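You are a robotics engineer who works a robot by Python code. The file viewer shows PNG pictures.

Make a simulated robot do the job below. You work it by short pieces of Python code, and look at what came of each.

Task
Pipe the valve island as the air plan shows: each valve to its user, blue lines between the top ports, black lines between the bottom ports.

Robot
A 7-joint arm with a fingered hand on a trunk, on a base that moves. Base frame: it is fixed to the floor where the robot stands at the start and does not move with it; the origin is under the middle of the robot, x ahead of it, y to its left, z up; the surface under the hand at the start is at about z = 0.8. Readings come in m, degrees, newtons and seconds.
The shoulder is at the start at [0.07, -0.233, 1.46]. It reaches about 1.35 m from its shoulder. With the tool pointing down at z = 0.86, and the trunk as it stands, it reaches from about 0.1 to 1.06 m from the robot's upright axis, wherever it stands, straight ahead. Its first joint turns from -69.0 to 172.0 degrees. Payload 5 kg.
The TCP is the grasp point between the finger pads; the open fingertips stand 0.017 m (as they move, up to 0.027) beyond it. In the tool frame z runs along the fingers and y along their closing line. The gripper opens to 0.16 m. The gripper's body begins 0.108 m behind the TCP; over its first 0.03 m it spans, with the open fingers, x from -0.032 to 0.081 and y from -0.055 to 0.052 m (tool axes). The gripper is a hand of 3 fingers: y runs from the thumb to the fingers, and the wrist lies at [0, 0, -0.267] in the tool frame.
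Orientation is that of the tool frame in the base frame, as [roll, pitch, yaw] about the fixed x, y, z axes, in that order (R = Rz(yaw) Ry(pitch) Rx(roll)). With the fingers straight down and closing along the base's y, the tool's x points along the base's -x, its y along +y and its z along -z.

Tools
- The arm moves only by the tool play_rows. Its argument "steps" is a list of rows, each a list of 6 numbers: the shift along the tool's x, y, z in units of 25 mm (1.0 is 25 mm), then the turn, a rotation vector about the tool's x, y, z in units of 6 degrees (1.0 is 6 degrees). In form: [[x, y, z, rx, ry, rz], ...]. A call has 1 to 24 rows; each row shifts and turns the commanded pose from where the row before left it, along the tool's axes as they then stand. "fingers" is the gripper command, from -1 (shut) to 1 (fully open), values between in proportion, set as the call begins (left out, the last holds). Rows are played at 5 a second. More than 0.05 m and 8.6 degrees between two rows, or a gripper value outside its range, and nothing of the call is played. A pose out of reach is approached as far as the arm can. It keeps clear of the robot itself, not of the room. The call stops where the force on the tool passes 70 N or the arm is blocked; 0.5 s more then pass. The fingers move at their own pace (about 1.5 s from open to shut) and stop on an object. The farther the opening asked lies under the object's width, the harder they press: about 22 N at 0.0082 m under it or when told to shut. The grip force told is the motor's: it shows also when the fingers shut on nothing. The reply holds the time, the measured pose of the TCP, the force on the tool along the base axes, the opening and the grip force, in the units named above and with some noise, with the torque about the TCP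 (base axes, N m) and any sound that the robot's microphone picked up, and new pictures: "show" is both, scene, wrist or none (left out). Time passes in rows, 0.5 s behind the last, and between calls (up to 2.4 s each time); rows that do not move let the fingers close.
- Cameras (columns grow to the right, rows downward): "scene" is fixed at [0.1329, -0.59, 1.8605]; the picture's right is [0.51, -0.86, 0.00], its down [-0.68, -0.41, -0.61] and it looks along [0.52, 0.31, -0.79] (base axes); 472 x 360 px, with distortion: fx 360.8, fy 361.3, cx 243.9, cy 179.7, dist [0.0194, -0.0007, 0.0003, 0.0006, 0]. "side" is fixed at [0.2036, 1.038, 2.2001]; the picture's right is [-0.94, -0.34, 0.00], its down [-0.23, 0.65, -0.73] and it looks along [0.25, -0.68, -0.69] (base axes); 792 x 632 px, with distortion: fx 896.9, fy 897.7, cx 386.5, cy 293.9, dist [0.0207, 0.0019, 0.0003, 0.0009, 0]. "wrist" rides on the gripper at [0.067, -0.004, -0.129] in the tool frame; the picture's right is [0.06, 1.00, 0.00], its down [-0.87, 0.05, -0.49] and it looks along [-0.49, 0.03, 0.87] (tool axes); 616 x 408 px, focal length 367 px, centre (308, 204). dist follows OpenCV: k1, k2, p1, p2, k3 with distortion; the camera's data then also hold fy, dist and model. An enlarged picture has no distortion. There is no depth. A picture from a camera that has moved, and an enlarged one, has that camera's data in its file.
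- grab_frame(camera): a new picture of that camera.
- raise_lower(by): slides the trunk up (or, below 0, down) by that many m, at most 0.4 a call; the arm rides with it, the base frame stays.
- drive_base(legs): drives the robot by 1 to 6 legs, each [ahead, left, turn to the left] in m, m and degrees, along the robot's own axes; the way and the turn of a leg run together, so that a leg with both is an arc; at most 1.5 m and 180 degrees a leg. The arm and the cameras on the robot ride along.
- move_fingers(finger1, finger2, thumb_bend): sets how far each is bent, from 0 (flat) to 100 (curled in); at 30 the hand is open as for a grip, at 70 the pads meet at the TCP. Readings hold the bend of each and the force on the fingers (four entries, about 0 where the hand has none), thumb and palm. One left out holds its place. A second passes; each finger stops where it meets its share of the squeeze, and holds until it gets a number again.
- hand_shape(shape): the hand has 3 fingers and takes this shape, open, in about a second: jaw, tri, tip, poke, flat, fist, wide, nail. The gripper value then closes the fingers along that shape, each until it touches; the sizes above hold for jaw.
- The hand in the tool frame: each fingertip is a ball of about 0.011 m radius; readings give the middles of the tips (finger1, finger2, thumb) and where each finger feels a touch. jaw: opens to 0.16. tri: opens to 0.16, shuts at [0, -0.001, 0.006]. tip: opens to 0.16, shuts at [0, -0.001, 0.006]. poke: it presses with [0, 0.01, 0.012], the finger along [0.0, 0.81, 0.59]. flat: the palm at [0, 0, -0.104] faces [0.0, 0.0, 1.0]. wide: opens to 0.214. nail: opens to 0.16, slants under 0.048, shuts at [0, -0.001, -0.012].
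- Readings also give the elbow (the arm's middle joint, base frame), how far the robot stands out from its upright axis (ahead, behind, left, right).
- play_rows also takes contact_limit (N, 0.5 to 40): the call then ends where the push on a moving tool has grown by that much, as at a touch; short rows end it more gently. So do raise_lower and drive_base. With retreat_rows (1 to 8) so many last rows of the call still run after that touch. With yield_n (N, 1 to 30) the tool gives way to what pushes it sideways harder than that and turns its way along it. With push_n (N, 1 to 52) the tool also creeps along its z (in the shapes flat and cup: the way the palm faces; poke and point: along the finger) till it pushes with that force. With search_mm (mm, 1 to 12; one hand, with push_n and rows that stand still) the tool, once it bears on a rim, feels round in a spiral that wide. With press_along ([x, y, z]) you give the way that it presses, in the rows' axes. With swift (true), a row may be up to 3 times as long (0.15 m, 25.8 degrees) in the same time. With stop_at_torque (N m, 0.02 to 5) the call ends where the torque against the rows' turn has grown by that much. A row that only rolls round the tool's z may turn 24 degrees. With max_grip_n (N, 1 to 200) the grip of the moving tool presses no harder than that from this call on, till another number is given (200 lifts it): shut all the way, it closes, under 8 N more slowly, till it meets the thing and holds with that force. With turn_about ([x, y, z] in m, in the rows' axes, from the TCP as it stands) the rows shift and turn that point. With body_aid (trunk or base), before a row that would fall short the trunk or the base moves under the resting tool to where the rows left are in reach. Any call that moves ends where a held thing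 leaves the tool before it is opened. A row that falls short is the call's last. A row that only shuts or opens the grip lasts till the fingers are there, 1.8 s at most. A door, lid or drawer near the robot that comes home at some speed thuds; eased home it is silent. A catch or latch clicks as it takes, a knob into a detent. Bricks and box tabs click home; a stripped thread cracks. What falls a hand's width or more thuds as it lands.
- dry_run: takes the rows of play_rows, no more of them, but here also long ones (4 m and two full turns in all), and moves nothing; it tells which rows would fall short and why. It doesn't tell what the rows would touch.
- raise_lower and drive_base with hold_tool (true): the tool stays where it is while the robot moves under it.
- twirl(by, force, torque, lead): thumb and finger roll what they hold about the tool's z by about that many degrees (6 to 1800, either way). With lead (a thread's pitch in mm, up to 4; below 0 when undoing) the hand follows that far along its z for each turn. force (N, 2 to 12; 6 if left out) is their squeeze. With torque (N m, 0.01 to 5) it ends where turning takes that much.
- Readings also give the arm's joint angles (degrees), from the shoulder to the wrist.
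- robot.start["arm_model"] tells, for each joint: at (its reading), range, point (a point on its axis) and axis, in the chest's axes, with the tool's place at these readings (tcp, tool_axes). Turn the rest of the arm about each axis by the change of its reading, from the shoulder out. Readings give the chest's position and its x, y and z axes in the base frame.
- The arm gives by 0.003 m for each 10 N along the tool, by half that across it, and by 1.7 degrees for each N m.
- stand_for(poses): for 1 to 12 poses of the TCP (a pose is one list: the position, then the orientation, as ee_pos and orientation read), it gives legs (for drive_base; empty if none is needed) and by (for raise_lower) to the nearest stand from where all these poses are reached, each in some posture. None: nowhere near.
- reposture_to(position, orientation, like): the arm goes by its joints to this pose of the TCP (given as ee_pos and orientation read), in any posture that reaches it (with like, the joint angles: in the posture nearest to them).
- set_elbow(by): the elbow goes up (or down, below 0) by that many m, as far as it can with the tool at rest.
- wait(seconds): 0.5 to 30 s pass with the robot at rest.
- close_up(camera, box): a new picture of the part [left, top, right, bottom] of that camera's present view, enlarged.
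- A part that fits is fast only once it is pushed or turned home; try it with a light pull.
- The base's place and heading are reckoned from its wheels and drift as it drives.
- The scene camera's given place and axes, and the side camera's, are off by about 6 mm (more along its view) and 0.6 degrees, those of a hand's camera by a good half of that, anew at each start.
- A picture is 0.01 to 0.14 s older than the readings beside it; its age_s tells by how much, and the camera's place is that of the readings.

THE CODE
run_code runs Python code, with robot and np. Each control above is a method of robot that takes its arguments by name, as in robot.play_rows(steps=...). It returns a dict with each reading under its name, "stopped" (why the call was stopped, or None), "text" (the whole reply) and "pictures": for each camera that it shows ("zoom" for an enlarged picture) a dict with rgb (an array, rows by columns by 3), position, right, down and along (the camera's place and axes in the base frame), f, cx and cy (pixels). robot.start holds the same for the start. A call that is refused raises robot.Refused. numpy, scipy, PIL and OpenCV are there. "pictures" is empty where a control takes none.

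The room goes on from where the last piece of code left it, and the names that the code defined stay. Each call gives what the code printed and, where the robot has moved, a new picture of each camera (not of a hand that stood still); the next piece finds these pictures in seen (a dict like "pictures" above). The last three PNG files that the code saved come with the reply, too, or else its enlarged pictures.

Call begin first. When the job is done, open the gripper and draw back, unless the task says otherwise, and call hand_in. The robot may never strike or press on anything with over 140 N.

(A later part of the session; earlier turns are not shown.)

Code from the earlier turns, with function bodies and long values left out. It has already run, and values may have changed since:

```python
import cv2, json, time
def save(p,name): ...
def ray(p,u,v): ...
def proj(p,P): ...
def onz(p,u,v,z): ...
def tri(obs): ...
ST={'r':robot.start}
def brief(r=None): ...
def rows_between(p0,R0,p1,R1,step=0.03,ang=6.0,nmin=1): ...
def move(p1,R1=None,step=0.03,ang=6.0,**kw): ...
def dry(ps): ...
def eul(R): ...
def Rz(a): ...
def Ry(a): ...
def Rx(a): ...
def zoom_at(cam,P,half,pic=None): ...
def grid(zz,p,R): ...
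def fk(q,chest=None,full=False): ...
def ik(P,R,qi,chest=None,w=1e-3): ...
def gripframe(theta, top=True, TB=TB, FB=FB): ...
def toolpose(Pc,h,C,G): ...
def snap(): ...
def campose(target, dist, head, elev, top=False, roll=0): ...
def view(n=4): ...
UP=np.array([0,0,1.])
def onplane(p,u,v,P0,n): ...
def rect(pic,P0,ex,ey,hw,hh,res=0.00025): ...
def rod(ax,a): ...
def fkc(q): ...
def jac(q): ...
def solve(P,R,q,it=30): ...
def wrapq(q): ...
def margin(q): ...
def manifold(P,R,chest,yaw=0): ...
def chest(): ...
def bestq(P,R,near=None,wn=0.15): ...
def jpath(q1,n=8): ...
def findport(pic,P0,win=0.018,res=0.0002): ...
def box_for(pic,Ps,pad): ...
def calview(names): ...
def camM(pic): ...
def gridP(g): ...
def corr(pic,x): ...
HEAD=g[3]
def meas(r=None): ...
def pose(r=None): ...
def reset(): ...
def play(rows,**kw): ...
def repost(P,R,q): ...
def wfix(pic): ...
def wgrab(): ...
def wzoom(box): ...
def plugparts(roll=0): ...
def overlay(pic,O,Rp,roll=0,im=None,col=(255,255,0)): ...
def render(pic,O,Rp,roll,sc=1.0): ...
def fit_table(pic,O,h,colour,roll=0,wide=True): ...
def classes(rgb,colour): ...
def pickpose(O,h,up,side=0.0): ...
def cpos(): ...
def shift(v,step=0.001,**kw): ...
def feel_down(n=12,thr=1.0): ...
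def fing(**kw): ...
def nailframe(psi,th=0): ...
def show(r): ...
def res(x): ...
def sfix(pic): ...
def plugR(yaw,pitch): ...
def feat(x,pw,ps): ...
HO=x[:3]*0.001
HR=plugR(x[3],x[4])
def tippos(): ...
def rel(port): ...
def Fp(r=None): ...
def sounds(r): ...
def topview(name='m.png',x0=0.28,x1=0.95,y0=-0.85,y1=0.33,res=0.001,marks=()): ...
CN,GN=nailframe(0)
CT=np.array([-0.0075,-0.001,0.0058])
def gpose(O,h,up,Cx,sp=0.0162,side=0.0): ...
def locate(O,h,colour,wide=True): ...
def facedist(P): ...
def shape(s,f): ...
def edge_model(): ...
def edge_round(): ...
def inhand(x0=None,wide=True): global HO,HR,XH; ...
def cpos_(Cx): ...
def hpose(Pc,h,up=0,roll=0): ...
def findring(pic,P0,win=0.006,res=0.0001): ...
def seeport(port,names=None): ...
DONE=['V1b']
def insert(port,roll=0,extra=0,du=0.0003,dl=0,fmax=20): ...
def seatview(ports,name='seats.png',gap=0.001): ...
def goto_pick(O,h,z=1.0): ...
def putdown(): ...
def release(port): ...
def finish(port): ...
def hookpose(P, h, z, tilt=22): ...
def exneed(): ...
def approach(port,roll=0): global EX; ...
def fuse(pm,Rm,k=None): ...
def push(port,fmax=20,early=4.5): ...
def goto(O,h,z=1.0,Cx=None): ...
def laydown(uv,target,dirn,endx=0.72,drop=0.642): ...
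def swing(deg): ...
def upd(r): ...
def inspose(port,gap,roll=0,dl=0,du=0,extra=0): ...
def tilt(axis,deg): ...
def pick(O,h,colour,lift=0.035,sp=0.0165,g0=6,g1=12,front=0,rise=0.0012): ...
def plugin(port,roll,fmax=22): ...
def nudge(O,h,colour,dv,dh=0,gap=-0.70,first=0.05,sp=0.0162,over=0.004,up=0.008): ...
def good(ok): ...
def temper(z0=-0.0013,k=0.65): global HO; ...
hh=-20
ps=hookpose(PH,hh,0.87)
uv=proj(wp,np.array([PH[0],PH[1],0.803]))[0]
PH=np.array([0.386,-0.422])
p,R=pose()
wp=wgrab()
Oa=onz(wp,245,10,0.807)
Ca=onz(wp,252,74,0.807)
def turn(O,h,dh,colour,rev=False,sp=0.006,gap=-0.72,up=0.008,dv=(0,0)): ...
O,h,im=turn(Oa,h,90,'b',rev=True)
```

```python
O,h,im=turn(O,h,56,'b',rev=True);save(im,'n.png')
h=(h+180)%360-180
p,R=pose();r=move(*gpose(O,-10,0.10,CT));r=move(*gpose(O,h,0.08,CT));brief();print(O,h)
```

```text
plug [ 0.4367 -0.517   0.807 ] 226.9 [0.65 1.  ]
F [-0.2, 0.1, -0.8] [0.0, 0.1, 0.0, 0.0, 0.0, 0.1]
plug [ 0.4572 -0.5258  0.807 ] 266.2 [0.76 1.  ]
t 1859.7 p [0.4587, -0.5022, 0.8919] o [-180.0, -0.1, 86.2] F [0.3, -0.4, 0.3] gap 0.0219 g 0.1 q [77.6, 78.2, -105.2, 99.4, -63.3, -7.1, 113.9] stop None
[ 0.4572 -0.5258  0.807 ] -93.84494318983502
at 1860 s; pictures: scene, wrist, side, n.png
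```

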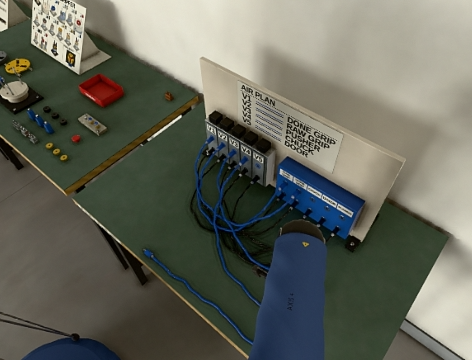

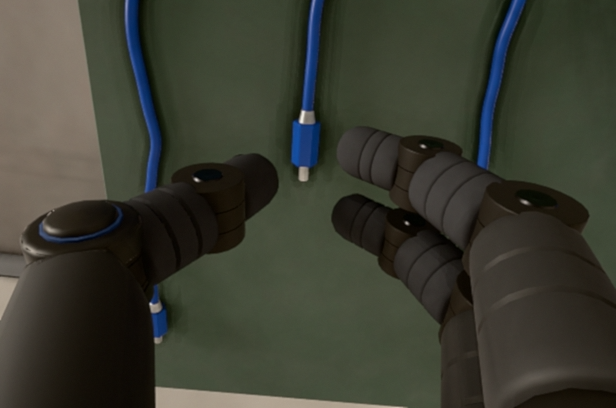

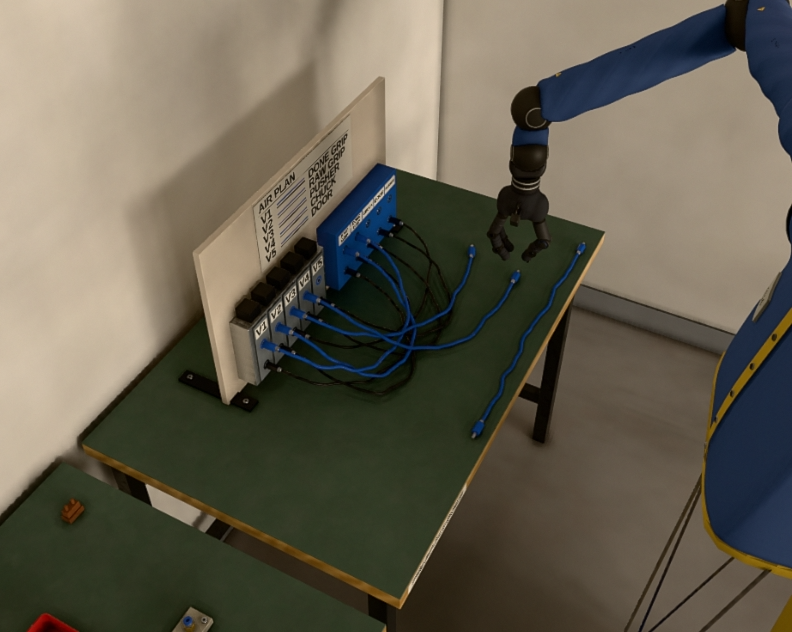

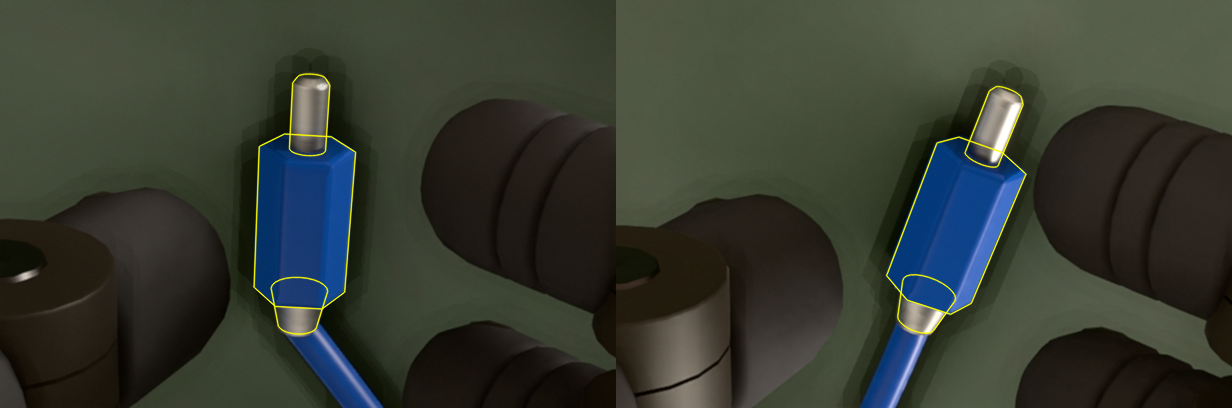

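```python
ok,im=pick(O,h,'b',sp=0.0170);print(ok,good(ok));save(im,'p.png')
if good(ok):
    for ps in [hpose([0.50,-0.48,0.96],-75,5),hpose([0.61,-0.45,1.04],-30,10,10),hpose([0.675,-0.43,1.0],HEAD,5,22)]:
        r=move(*ps,step=0.015,ang=4);brief()
    im=approach('U3t',28);save(im,'a.png')
```

```text
plug [ 0.4586 -0.5261  0.807 ] -94.0 [0.7 1. ]
plug [ 0.4585 -0.525   0.807 ] -93.8 [0.71 1.  ]
down 5 [ 0.4598 -0.5077  0.8105] [0.1, 0.1, 0.1, 0.1, 0.8, 0.0] [0.2, -0.7, 1.3] [None, None, [0.0001, -0.0245, -0.0013]]
[[0.0145, 0.0069, -0.0115], [-0.0147, 0.0148, -0.0114], [-0.0001, -0.0189, -0.0132]] [0.0, 2.2, 0.0, 0.0, 5.3, 0.0] 4.5 [None, [-0.0157, 0.0072, -0.0081], [-0.0002, -0.0101, -0.0075]] None
[ 0.4598 -0.5075  0.8117]
[[0.0145, 0.0069, -0.0115], [-0.015, 0.0148, -0.012], [-0.0001, -0.0189, -0.0132]] [0.2, 2.5, 0.0, 0.1, 4.9, 0.1] 5.0 [None, [-0.0158, 0.0068, -0.0084], [0.0004, -0.0107, -0.0085]] None
[[0.0145, 0.0069, -0.0115], [-0.0149, 0.0143, -0.011], [-0.0001, -0.0189, -0.0132]] [0.0, 2.4, 0.1, 0.1, 4.8, 0.0] 5.3 [None, [-0.0159, 0.007, -0.0084], [-0.0001, -0.0105, -0.0085]] None
inhand [-28.4   0.4  -6.1   4.6  -1.9   0.5] score 0.63 tip [-40.4   1.4  -6.5]
True False
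at 1877 s; pictures: scene, wrist, side, p.png
```

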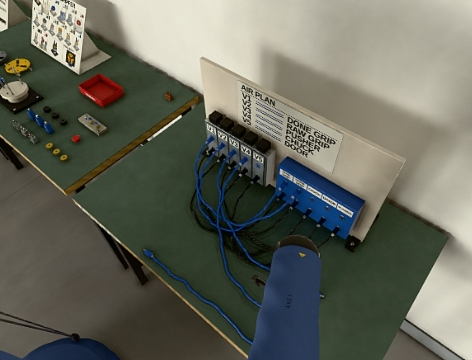

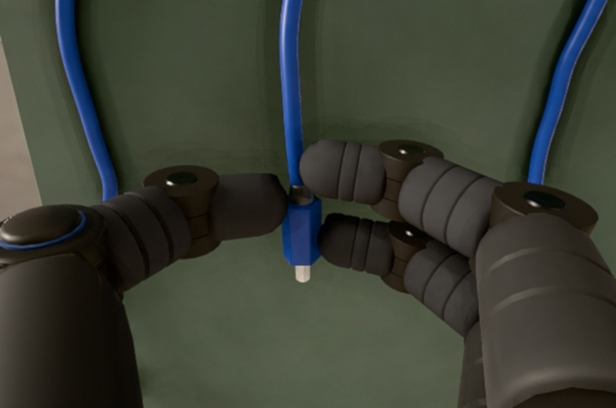

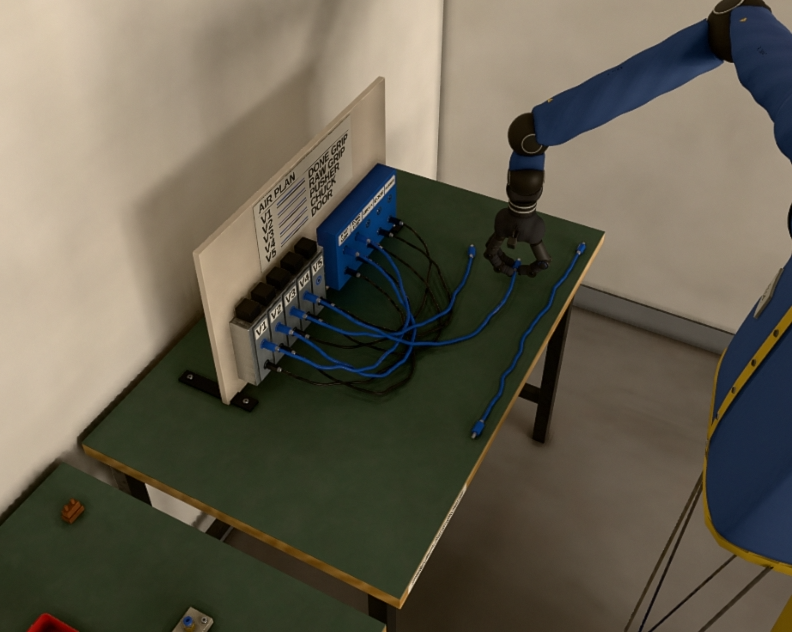

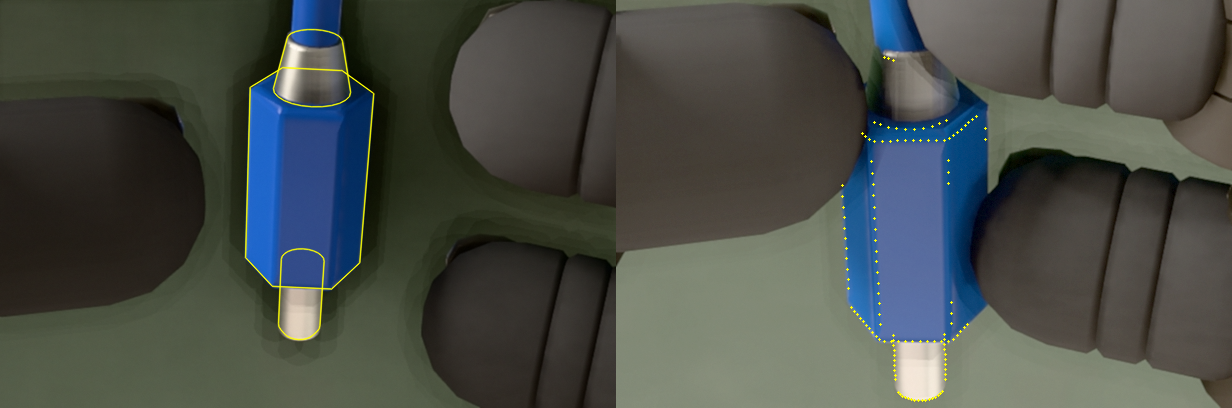

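```python
def repick(colour,sp,**kw):
    p,R=pose();O=(p+R@HO)[:2];d=R@HR[:,0];h=np.degrees(np.arctan2(d[1],d[0]))
    putdown();ok,im=pick(O,h,colour,sp=sp,**kw);print(ok,good(ok));save(im,'p.png');return ok
ok=repick('b',0.0160,rise=0.0016)
if good(ok):
    for ps in [hpose([0.50,-0.48,0.96],-75,5),hpose([0.61,-0.45,1.04],-30,10,10),hpose([0.675,-0.43,1.0],HEAD,5,22)]:
        r=move(*ps,step=0.015,ang=4);brief()
    im=approach('U3t',28);save(im,'a.png')
```

```text
STOPPED: stopped in row 10: the force on the tool changed by as much as was asked; the commanded pose now lies on the row's line, as far along as the tool got
plug [ 0.4605 -0.5253  0.807 ] -88.7 [0.73 1.  ]
plug [ 0.4604 -0.526   0.807 ] -88.9 [0.67 1.  ]
down 7 [ 0.46   -0.5105  0.81  ] [0.1, 0.5, 0.0, 0.0, 1.1, 0.0] [-0.5, 0.1, 1.8] [None, [-0.014, 0.0181, -0.0004], [0.0004, -0.0264, -0.0007]]
[[0.0146, 0.0063, -0.0112], [-0.0155, 0.0137, -0.0122], [-0.0002, -0.0168, -0.0145]] [0.0, 1.6, 0.0, 0.1, 4.8, 0.0] 5.6 [None, [-0.0158, 0.0064, -0.0084], [-0.0005, -0.0091, -0.0091]] None
[ 0.4599 -0.5105  0.8119]
[[0.0146, 0.0063, -0.0112], [-0.0143, 0.0134, -0.0123], [0.0004, -0.0168, -0.0128]] [0.1, 2.0, 0.1, 0.0, 5.5, 0.1] 6.0 [None, [-0.018, 0.0057, -0.0054], [0.0007, -0.0083, -0.0057]] None
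[[0.0151, 0.0062, -0.0113], [-0.0143, 0.0134, -0.0123], [0.0004, -0.0168, -0.0128]] [0.0, 5.3, 0.1, 0.0, 11.5, 0.1] 11.6 [None, [-0.0164, 0.0054, -0.0067], [-0.0003, -0.0085, -0.006]] None
inhand [-25.2  -0.1  -3.3   2.3   2.4  -1.1] score 0.61 tip [-37.2   0.4  -2.8]
True True
t 1900.6 p [0.4975, -0.4762, 0.9477] o [-180.0, 4.5, 105.1] F [-0.9, -0.4, 0.0] gap 0.0004 g 12.3 q [83.1, 75.2, -104.4, 102.6, -70.6, -11.1, 101.7] stop None
t 1903.6 p [0.6078, -0.4475, 1.026] o [170.1, 9.8, 149.9] F [0.4, -0.1, 0.4] gap 0.0004 g 12.8 q [84.3, 74.9, -97.9, 99.5, -63.2, -6.1, 52.5] stop None
t 1905.5 p [0.6683, -0.4259, 0.9886] o [158.0, 4.9, 171.8] F [0.2, 0.4, -0.3] gap 0.0004 g 12.1 q [81.0, 66.6, -98.3, 80.1, -59.9, 17.5, 22.9] stop None
[[0.0151, 0.0062, -0.0113], [-0.0143, 0.0134, -0.0123], [0.0, -0.0136, -0.0124]] [0.1, 5.5, 0.0, 0.0, 12.4, 0.1] 12.3 [None, [-0.0174, 0.005, -0.0053], [0.0001, -0.0081, -0.0062]] None
inhand [-24.3  -0.2  -4.3   1.6   1.8   0.2] score 0.62 tip [-36.3   0.2  -4. ]
t 1908.8 p [0.7348, -0.4232, 0.929] o [151.7, 4.1, 168.6] F [-0.4, 0.6, -0.7] gap 0.0004 g 12.4 q [76.2, 58.2, -99.1, 63.5, -54.5, 27.7, 20.4] stop None
seen {'U3t': 0.8, 'U4t': 0.79} corr [ 0.6  0.3 -0. ] rel [-21.4   0.7   0. ]
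at 1909 s; pictures: scene, wrist, side, p.png, a.png
```

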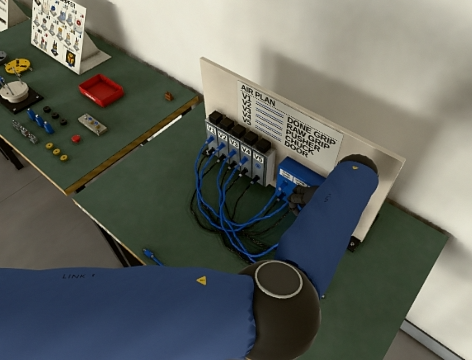

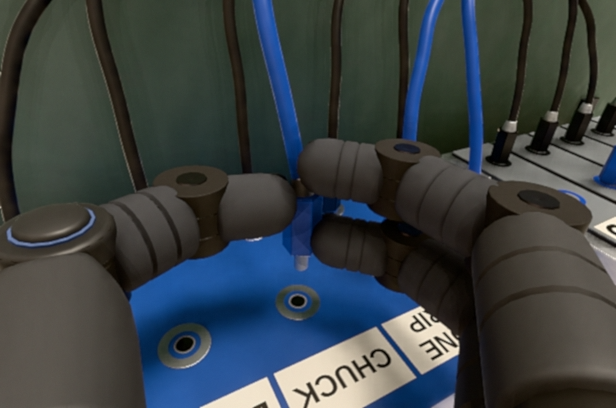

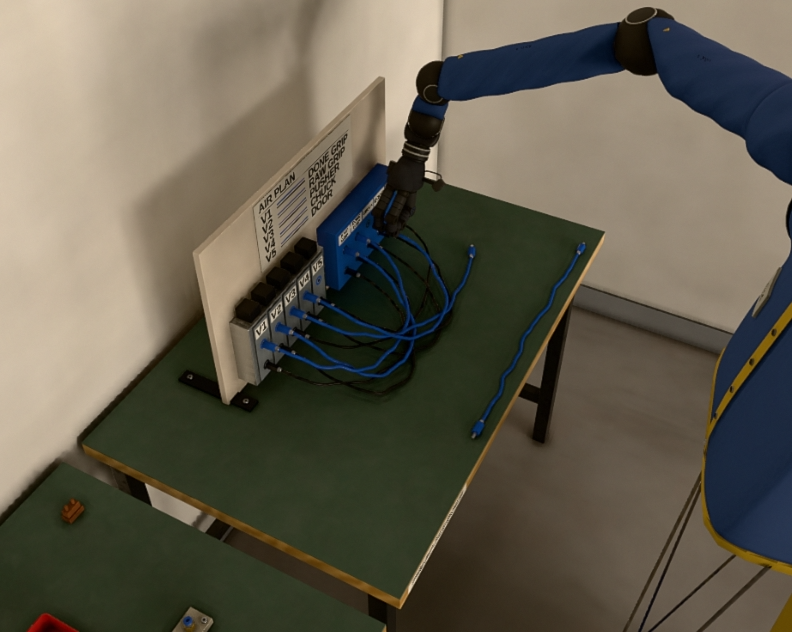

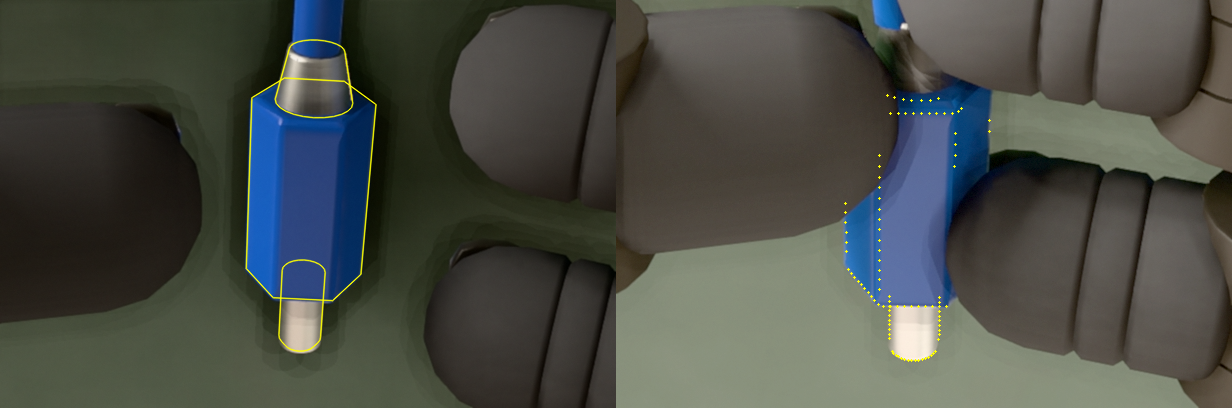

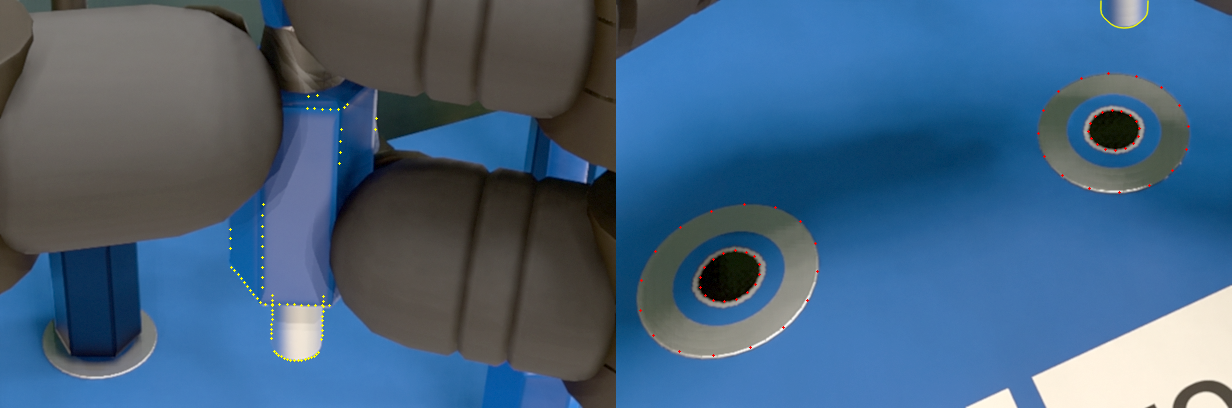

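```python
ok=plugin('U3t',28);print(ok,DONE)
if ok: topview()
```

```text
tempered 1.7
seen {'U3t': 0.8, 'U4t': 0.79} corr [-0.2 -0.9 -0.6] rel [-12.   -0.9  -0.6]
SOUND ['heard: snap']
0:-1,-0,1 1:-0,-1,-1 2:0,0,-0 3:-1,-0,0 4:-1,1,-2 5:-2,0,-3 6:-5,1,0 7:-4,-0,-0 8:-3,1,0 9:-4,0,-0 10:-6,0,1 11:-9,1,0 12:-11,2,1 13:-10,2,2 14:-13,2,-0 15:-12,0,-0 16:-12,2,1 17:-14,-0,0['heard: snap']
[0.0, 11.6, 0.0, 0.0, 14.3, 0.0] [-0.01, -0.19, 0.04] [None, [-0.0176, 0.0058, -0.006], [-0.0003, -0.0084, -0.0047]] [17.   1.1 -0.9]
pull [-9.4, -7.6, -5.1, -2.1, -1.6, 2.3, 3.6, 2.1, 10.3] True []
seat [ 9.4  1.1 -0.9] [ 3.7 -1.1  0.4]
[0.1, 0.1, 0.0, 0.0, 0.0, 0.1] [ 0.6 -0.1 -0.2] []
[-0.5 -0.5 -0.4] []
True ['V1b', 'U1b', 'V2b', 'U2b', 'V3b', 'V4b', 'U3b', 'V5b', 'U4b', 'U5b', 'V2t', 'U1t', 'V1t', 'U2t', 'V3t', 'V4t', 'U3t']
at 1930 s; pictures: scene, wrist, side, m.png
```

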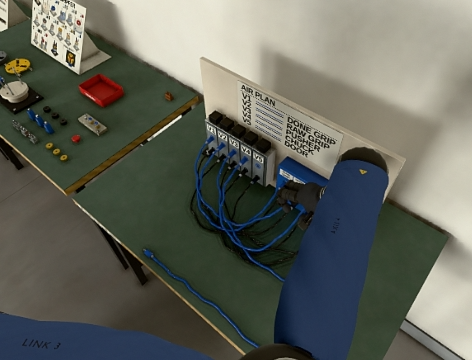

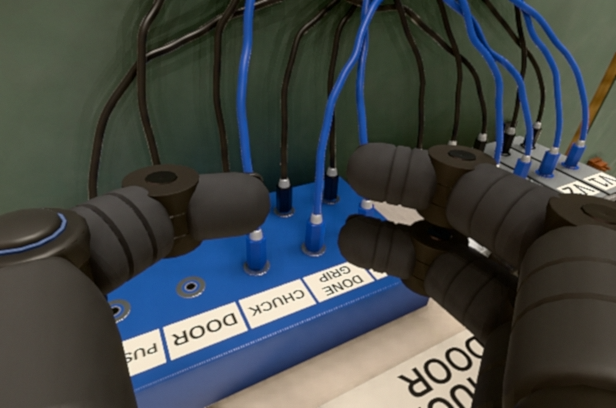

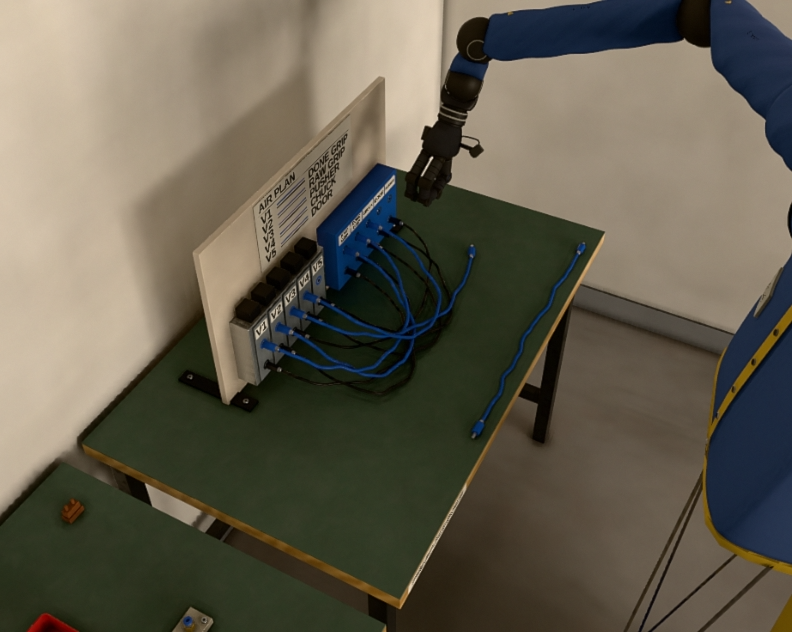

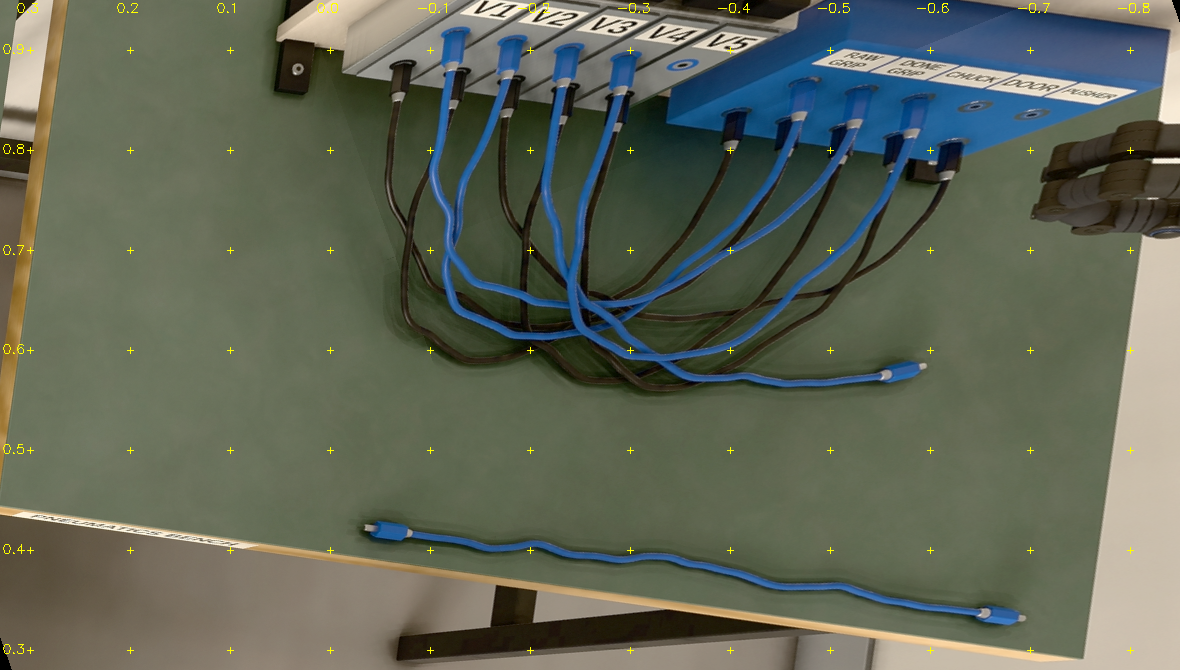

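```python
p,R=pose();move([0.60,-0.40,1.10],R)
O=np.array([0.421,-0.044]);h=83
goto(O,h,1.06)
ok,im=pick(O,h,'b',sp=0.0168,rise=0.0015);print(ok,good(ok));save(im,'p.png')
if good(ok):
    for ps in [hpose([0.48,-0.07,0.98],65,10),hpose([0.62,-0.13,1.12],20,20),hpose([0.70,-0.195,1.07],HEAD,15,12),hpose([0.72,-0.21,1.01],HEAD,8,20)]:
        r=move(*ps,step=0.015,ang=4);brief()
    im=approach('V5t',26);save(im,'a.png')
```

```text
[98.9, 46.7, -113.8, 133.1, -73.5, -7.6, 1.1] [-0. -0.  0.]
plug [ 0.42   -0.0449  0.807 ] 82.2 [0.69 1.  ]
plug [ 0.4198 -0.0453  0.807 ] 82.2 [0.71 1.  ]
down 5 [ 0.417  -0.0614  0.8105] [0.0, 1.2, 0.0, 0.0, 0.4, 0.1] [-0.2, -0.5, 1.1] [None, [-0.0155, 0.0172, -0.0004], [0.0003, -0.0243, -0.0009]]
[[0.0147, 0.0066, -0.0108], [-0.0146, 0.0147, -0.0121], [0.0003, -0.0179, -0.0129]] [0.0, 2.1, 0.1, 0.0, 5.0, 0.1] 5.0 [None, [-0.0159, 0.007, -0.0073], [0.0011, -0.0095, -0.0087]] None
[ 0.4171 -0.0617  0.8123]
[[0.0147, 0.0066, -0.0108], [-0.0149, 0.0149, -0.0129], [0.0001, -0.0168, -0.014]] [0.1, 1.6, 0.0, 0.0, 3.9, 0.0] 5.1 [None, [-0.0172, 0.0056, -0.0053], [0.0015, -0.0078, -0.0077]] None
[[0.0147, 0.0066, -0.0108], [-0.0149, 0.0149, -0.0129], [0.0001, -0.0168, -0.014]] [0.1, 1.6, 0.0, 0.0, 3.8, 0.0] 4.9 [None, [-0.0172, 0.0058, -0.0062], [0.0014, -0.008, -0.0084]] None
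inhand [-26.2   1.2  -3.8   5.5   1.3  -4.3] score 0.66 tip [-38.2   2.4  -3.6]
True False
at 1950 s; pictures: scene, wrist, side, p.png
```

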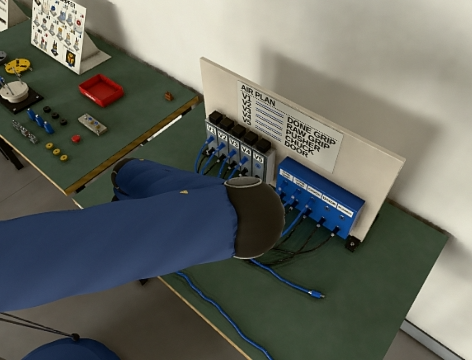

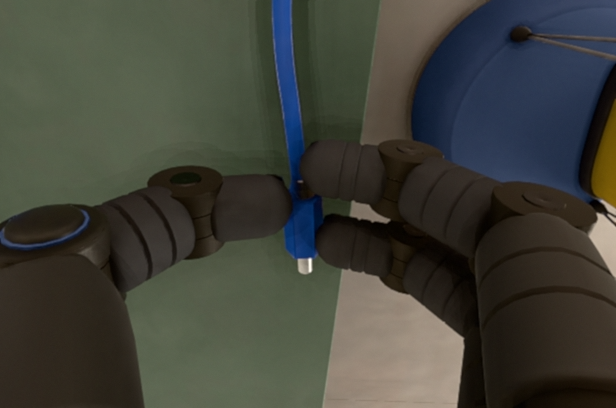

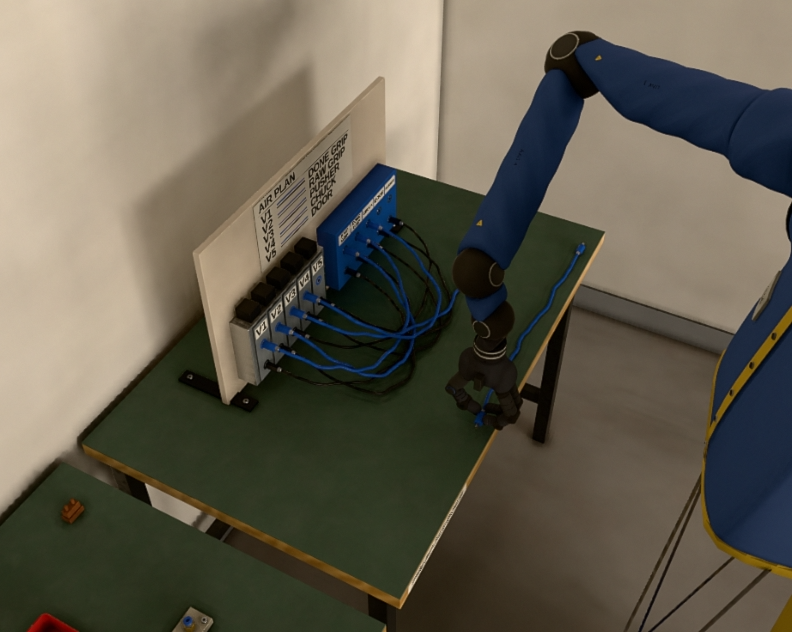

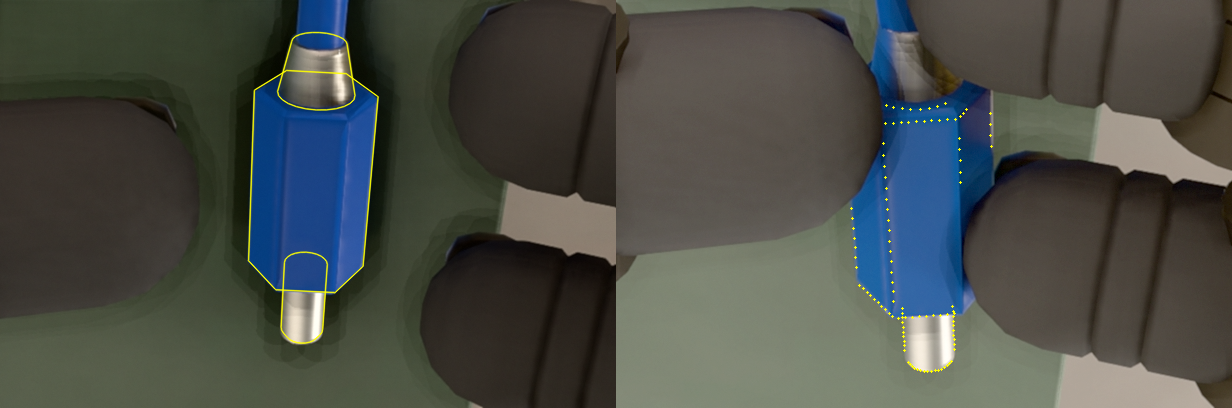

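```python
r=move(*hpose([0.46,-0.04,0.84],76),step=0.008,ang=3)
ok=repick('b',0.0162,rise=0.0012)
if good(ok):
    for ps in [hpose([0.50,-0.06,0.98],62,10),hpose([0.62,-0.13,1.12],20,20),hpose([0.70,-0.195,1.07],HEAD,15,12),hpose([0.72,-0.21,1.01],HEAD,8,20)]:
        r=move(*ps,step=0.015,ang=4);brief()
    im=approach('V5t',26);save(im,'a.png')
```

```text
STOPPED: stopped in row 8: the force on the tool changed by as much as was asked; the commanded pose now lies on the row's line, as far along as the tool got
plug [ 0.4634 -0.0227  0.807 ] 81.5 [0.78 1.  ]
plug [ 0.4622 -0.0225  0.807 ] 81.6 [0.68 1.  ]
down 5 [ 0.4602 -0.0382  0.8101] [0.8, 0.7, 0.1, 0.0, 1.2, 0.1] [-1.6, 0.1, 3.3] [[0.0125, 0.0177, -0.0013], [-0.0167, 0.0188, -0.0015], [-0.0008, -0.0238, -0.0007]]
[[0.0152, 0.0081, -0.0105], [-0.0153, 0.0162, -0.0127], [-0.0002, -0.0174, -0.0138]] [0.1, 2.9, 0.0, 0.0, 5.5, 0.0] 5.5 [None, [-0.0164, 0.0082, -0.0073], [0.0012, -0.0089, -0.0088]] None
[ 0.4603 -0.0381  0.8117]
[[0.0152, 0.0081, -0.0105], [-0.0152, 0.0145, -0.0121], [-0.0006, -0.016, -0.0135]] [0.0, 2.1, 0.0, 0.1, 5.6, 0.0] 6.0 [None, [-0.0188, 0.0069, -0.0038], [0.001, -0.0079, -0.0072]] None
[[0.0152, 0.0075, -0.0116], [-0.0155, 0.0139, -0.011], [-0.0006, -0.016, -0.0135]] [0.0, 4.8, 0.0, 0.1, 11.8, 0.0] 12.2 [None, [-0.0177, 0.0069, -0.0045], [0.0015, -0.007, -0.0056]] None
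inhand [-23.4   0.9  -3.6   3.    2.4  -5.2] score 0.66 tip [-35.3   1.5  -3.1]
True False
at 1972 s; pictures: scene, wrist, side, p.png
```

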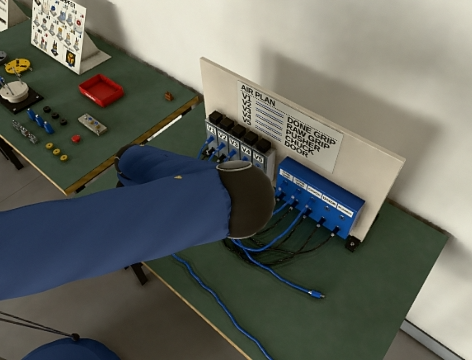

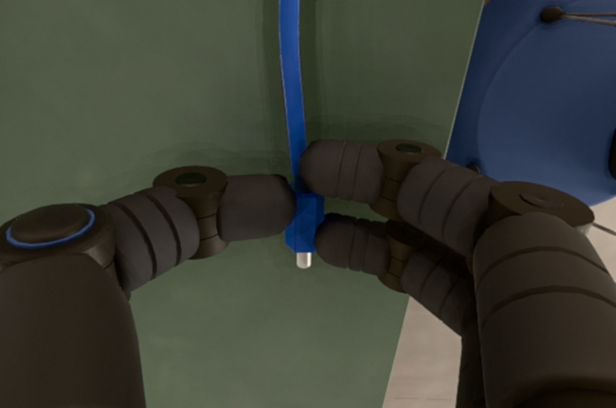

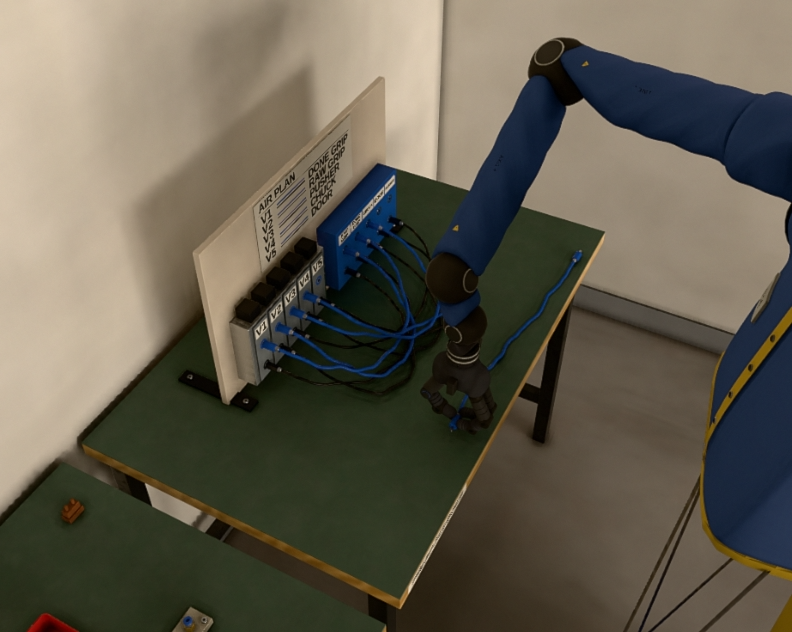

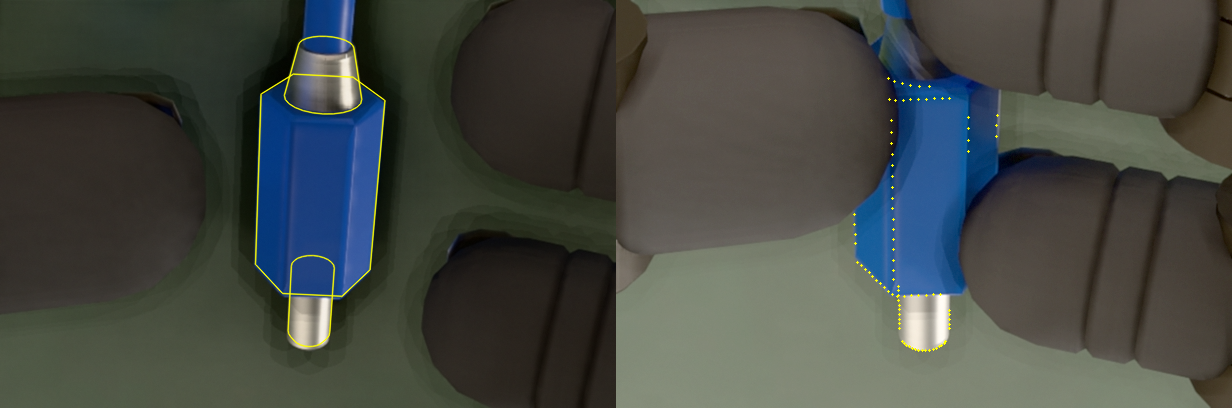

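```python
ok=repick('b',0.0169,rise=0.0012)
if good(ok):
    for ps in [hpose([0.50,-0.06,0.98],62,10),hpose([0.62,-0.13,1.12],20,20),hpose([0.70,-0.195,1.07],HEAD,15,12),hpose([0.72,-0.21,1.01],HEAD,8,20)]:
        r=move(*ps,step=0.015,ang=4);brief()
    im=approach('V5t',26);save(im,'a.png')
```

```text
STOPPED: stopped in row 5: the force on the tool changed by as much as was asked; the commanded pose now lies on the row's line, as far along as the tool got
plug [ 0.4615 -0.0223  0.807 ] 84.0 [0.78 1.  ]
plug [ 0.461  -0.0216  0.807 ] 84.2 [0.69 1.  ]
down 5 [ 0.4587 -0.0386  0.8107] [1.0, 0.1, 0.0, 0.0, 0.7, 0.0] [0.3, 0.7, 1.5] [[0.0169, 0.0171, -0.0011], None, [0.0011, -0.0248, -0.0012]]
[[0.0148, 0.0064, -0.0114], [-0.0151, 0.0151, -0.0116], [0.0011, -0.0187, -0.0133]] [0.0, 3.2, 0.0, 0.1, 5.5, 0.1] 5.3 [None, [-0.0155, 0.0079, -0.0073], [0.0007, -0.0101, -0.0079]] None
[ 0.4587 -0.0387  0.812 ]
[[0.0149, 0.0073, -0.0111], [-0.0155, 0.0141, -0.0116], [0.0005, -0.0171, -0.0134]] [0.1, 2.4, 0.1, 0.1, 5.5, 0.1] 5.7 [None, [-0.018, 0.0066, -0.0039], [0.0009, -0.0079, -0.009]] None
[[0.0143, 0.0073, -0.0098], [-0.0155, 0.0141, -0.0116], [-0.0002, -0.0156, -0.0126]] [0.1, 5.5, 0.1, 0.1, 12.1, 0.1] 11.9 [None, [-0.0191, 0.0065, -0.0029], [-0.001, -0.0072, -0.0054]] None
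inhand [-25.5   0.4  -2.2   2.1   4.9  -4.2] score 0.65 tip [-37.5   0.9  -1.2]
True True
t 1994.9 p [0.4988, -0.0635, 0.9663] o [-179.7, 10.0, -117.7] F [0.1, 0.1, 0.0] gap 0.0013 g 11.7 q [87.0, 51.0, -110.7, 121.2, -60.9, -14.8, 3.7] stop None
t 1998.6 p [0.6163, -0.1273, 1.1078] o [-179.9, 20.1, -159.9] F [-0.9, -0.5, 0.9] gap 0.0014 g 11.7 q [92.1, 57.0, -101.6, 119.0, -65.5, -17.2, 38.7] stop None
t 2000.8 p [0.6955, -0.1898, 1.058] o [167.8, 15.2, 171.9] F [0.5, -0.1, -0.4] gap 0.0014 g 12.4 q [89.1, 57.5, -100.9, 104.1, -60.1, -8.5, 50.9] stop None
t 2002.4 p [0.714, -0.2038, 0.9991] o [160.2, 8.1, 171.7] F [-0.3, -0.3, 0.2] gap 0.0014 g 12.2 q [83.4, 56.3, -99.8, 92.9, -55.4, 4.0, 43.3] stop None
[[0.0143, 0.0073, -0.0098], [-0.0145, 0.0136, -0.0112], [-0.0002, -0.0156, -0.0126]] [0.1, 5.9, 0.1, 0.1, 12.6, 0.0] 12.0 [None, [-0.0188, 0.0058, -0.0039], [-0.0016, -0.0078, -0.0059]] None
inhand [-24.4   0.3  -3.9   1.6   3.7  -4.7] score 0.59 tip [-36.4   0.6  -3.1]
t 2005.7 p [0.7645, -0.2129, 0.9303] o [153.7, 4.2, 168.7] F [0.5, -0.2, 0.1] gap 0.0013 g 12.4 q [77.4, 50.9, -99.4, 77.4, -50.0, 14.3, 38.7] stop None
seen {'V5t': 0.7} corr [-0.  -1.3 -0.5] rel [-21.9  -1.8  -0.4]
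at 2006 s; pictures: scene, wrist, side, p.png, a.png
```

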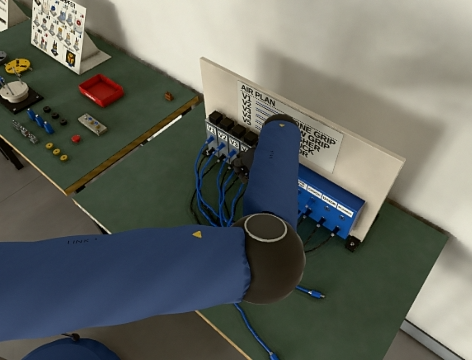

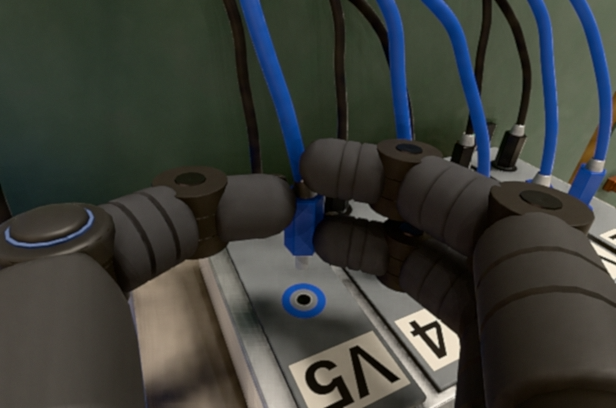

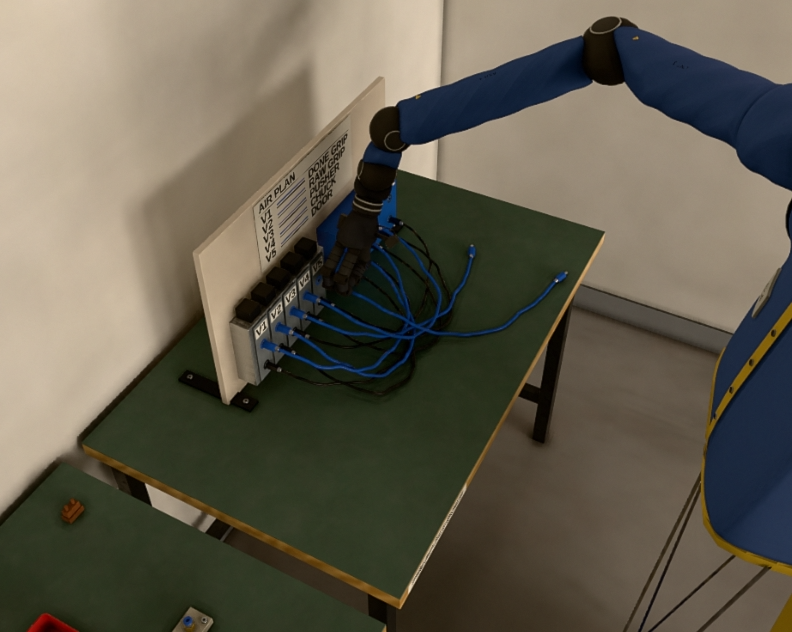

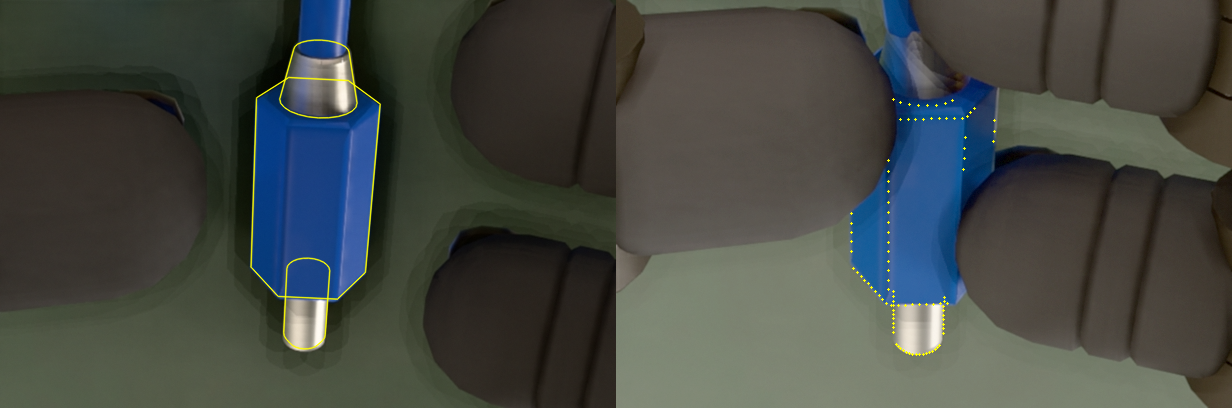

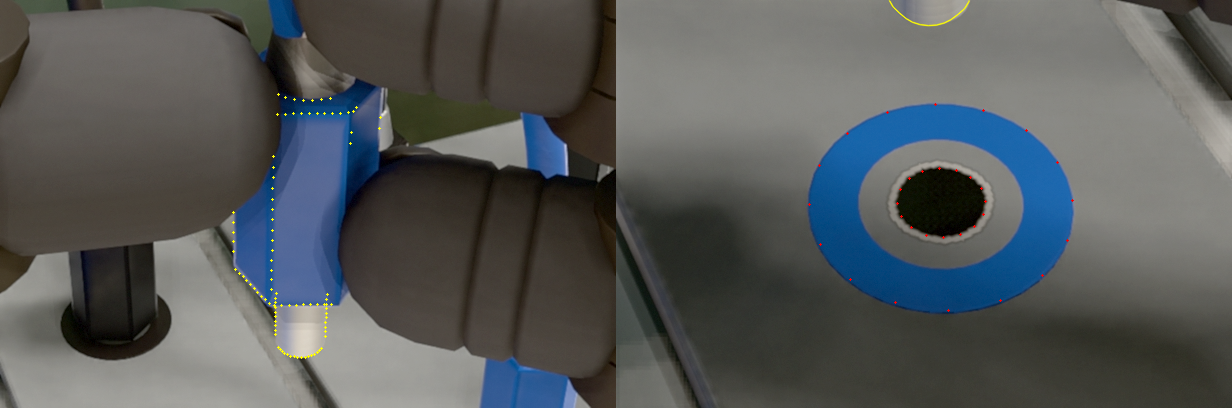

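```python
ok=plugin('V5t',26);print(ok,DONE)
if ok: topview()
```

```text
tempered 1.2
seen {'V5t': 0.67} corr [0.2 0.6 0.5] rel [-11.9   0.7   0.5]
SOUND ['heard: snap']
-0:-1,-2,-0 1:-1,-0,0 2:-1,-1,0 3:-3,-1,0 4:-2,-1,0 5:-4,-0,-1 6:-4,-0,1 7:-4,-1,1 8:-5,1,-1 9:-7,-0,1 10:-9,1,0 11:-11,-0,-0 12:-11,0,1 13:-13,-1,-0 14:-15,0,2 15:-15,-0,4 16:-14,0,1['heard: snap']
[0.0, 10.7, 0.1, 0.1, 14.3, 0.0] [-0.04, -0.14, 0.07] [None, [-0.0178, 0.0057, -0.0048], [0.0, -0.0071, -0.006]] [16.   0.   1.2]
pull [-7.7, -6.9, -2.7, -2.1, 0.4, 4.3, 5.3] True []
seat [10.4  0.   1.2] [ 6.3  0.1 -1. ]
[0.0, 0.9, 0.0, 0.0, 0.0, 0.1] [ 0.  -0.3 -0.1] []
[ 0.8 -0.8  0.1] []
True ['V1b', 'U1b', 'V2b', 'U2b', 'V3b', 'V4b', 'U3b', 'V5b', 'U4b', 'U5b', 'V2t', 'U1t', 'V1t', 'U2t', 'V3t', 'V4t', 'U3t', 'V5t']
at 2025 s; pictures: scene, wrist, side, m.png
```

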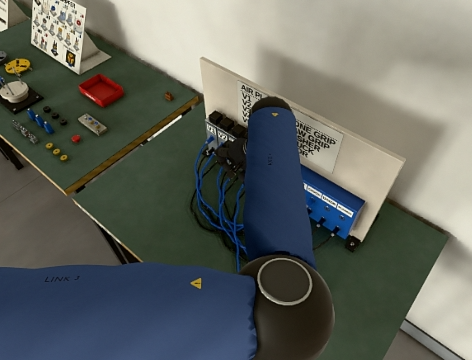

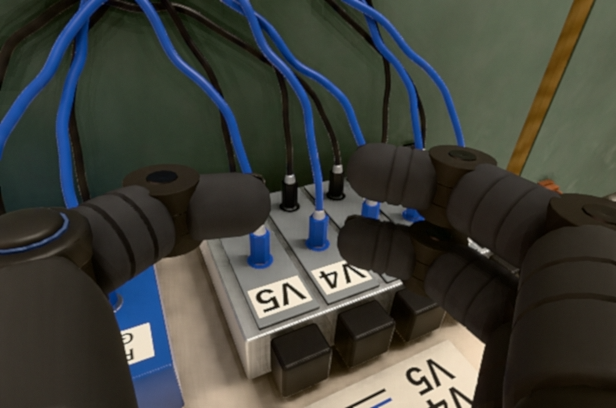

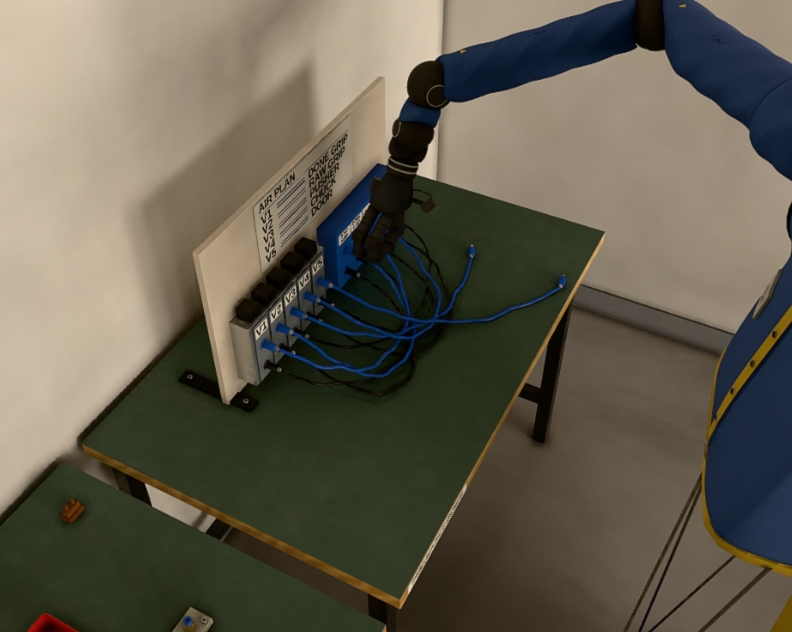

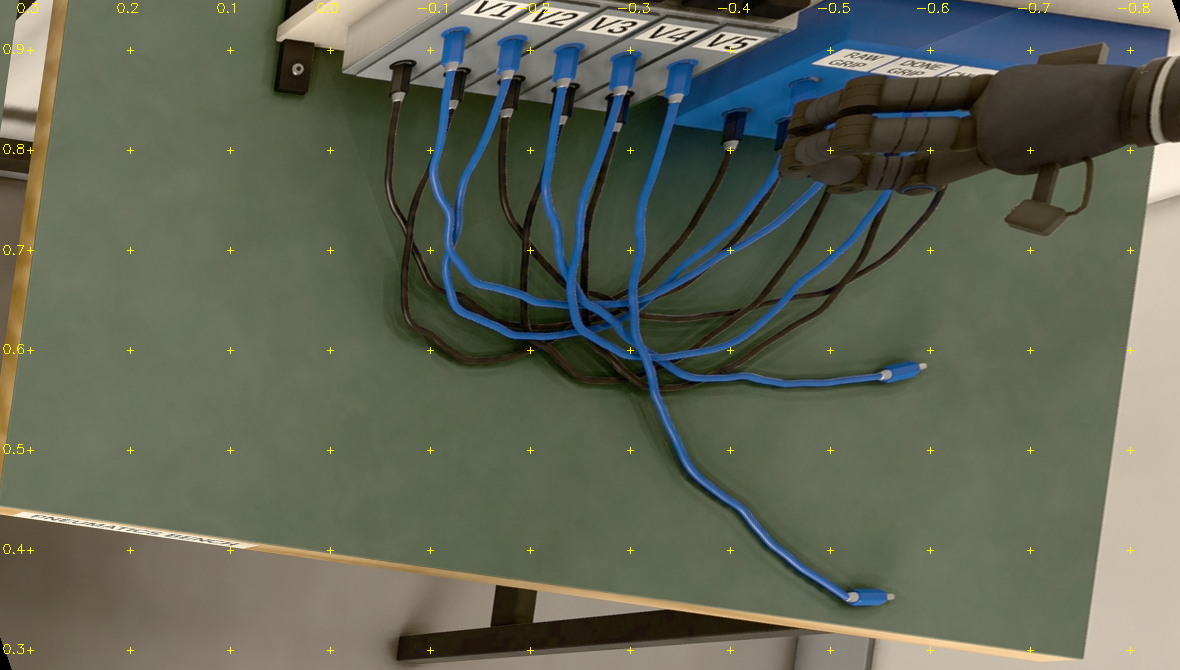

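```python
p,R=pose();move([0.62,-0.25,1.10],R)
O=np.array([0.353,-0.553]);h=-90
goto(O,h,1.05)
O,h,im=nudge(O,h,'b',(0.05,-0.012),dh=-12,gap=-0.72,sp=0.014);save(im,'n.png')
```

```text
[80.7, 93.7, -93.4, 114.4, -78.4, -5.3, 110.3] [-0. -0.  0.]
plug [ 0.3529 -0.5463  0.807 ] -89.3 [0.79 1.  ]
F [-0.7, -0.8, 0.3] [0.0, 0.0, 0.0, 0.0, 0.2, 0.0]
plug [ 0.4026 -0.5559  0.807 ] -102.2 [0.84 1.  ]
at 2045 s; pictures: scene, wrist, side, n.png
```

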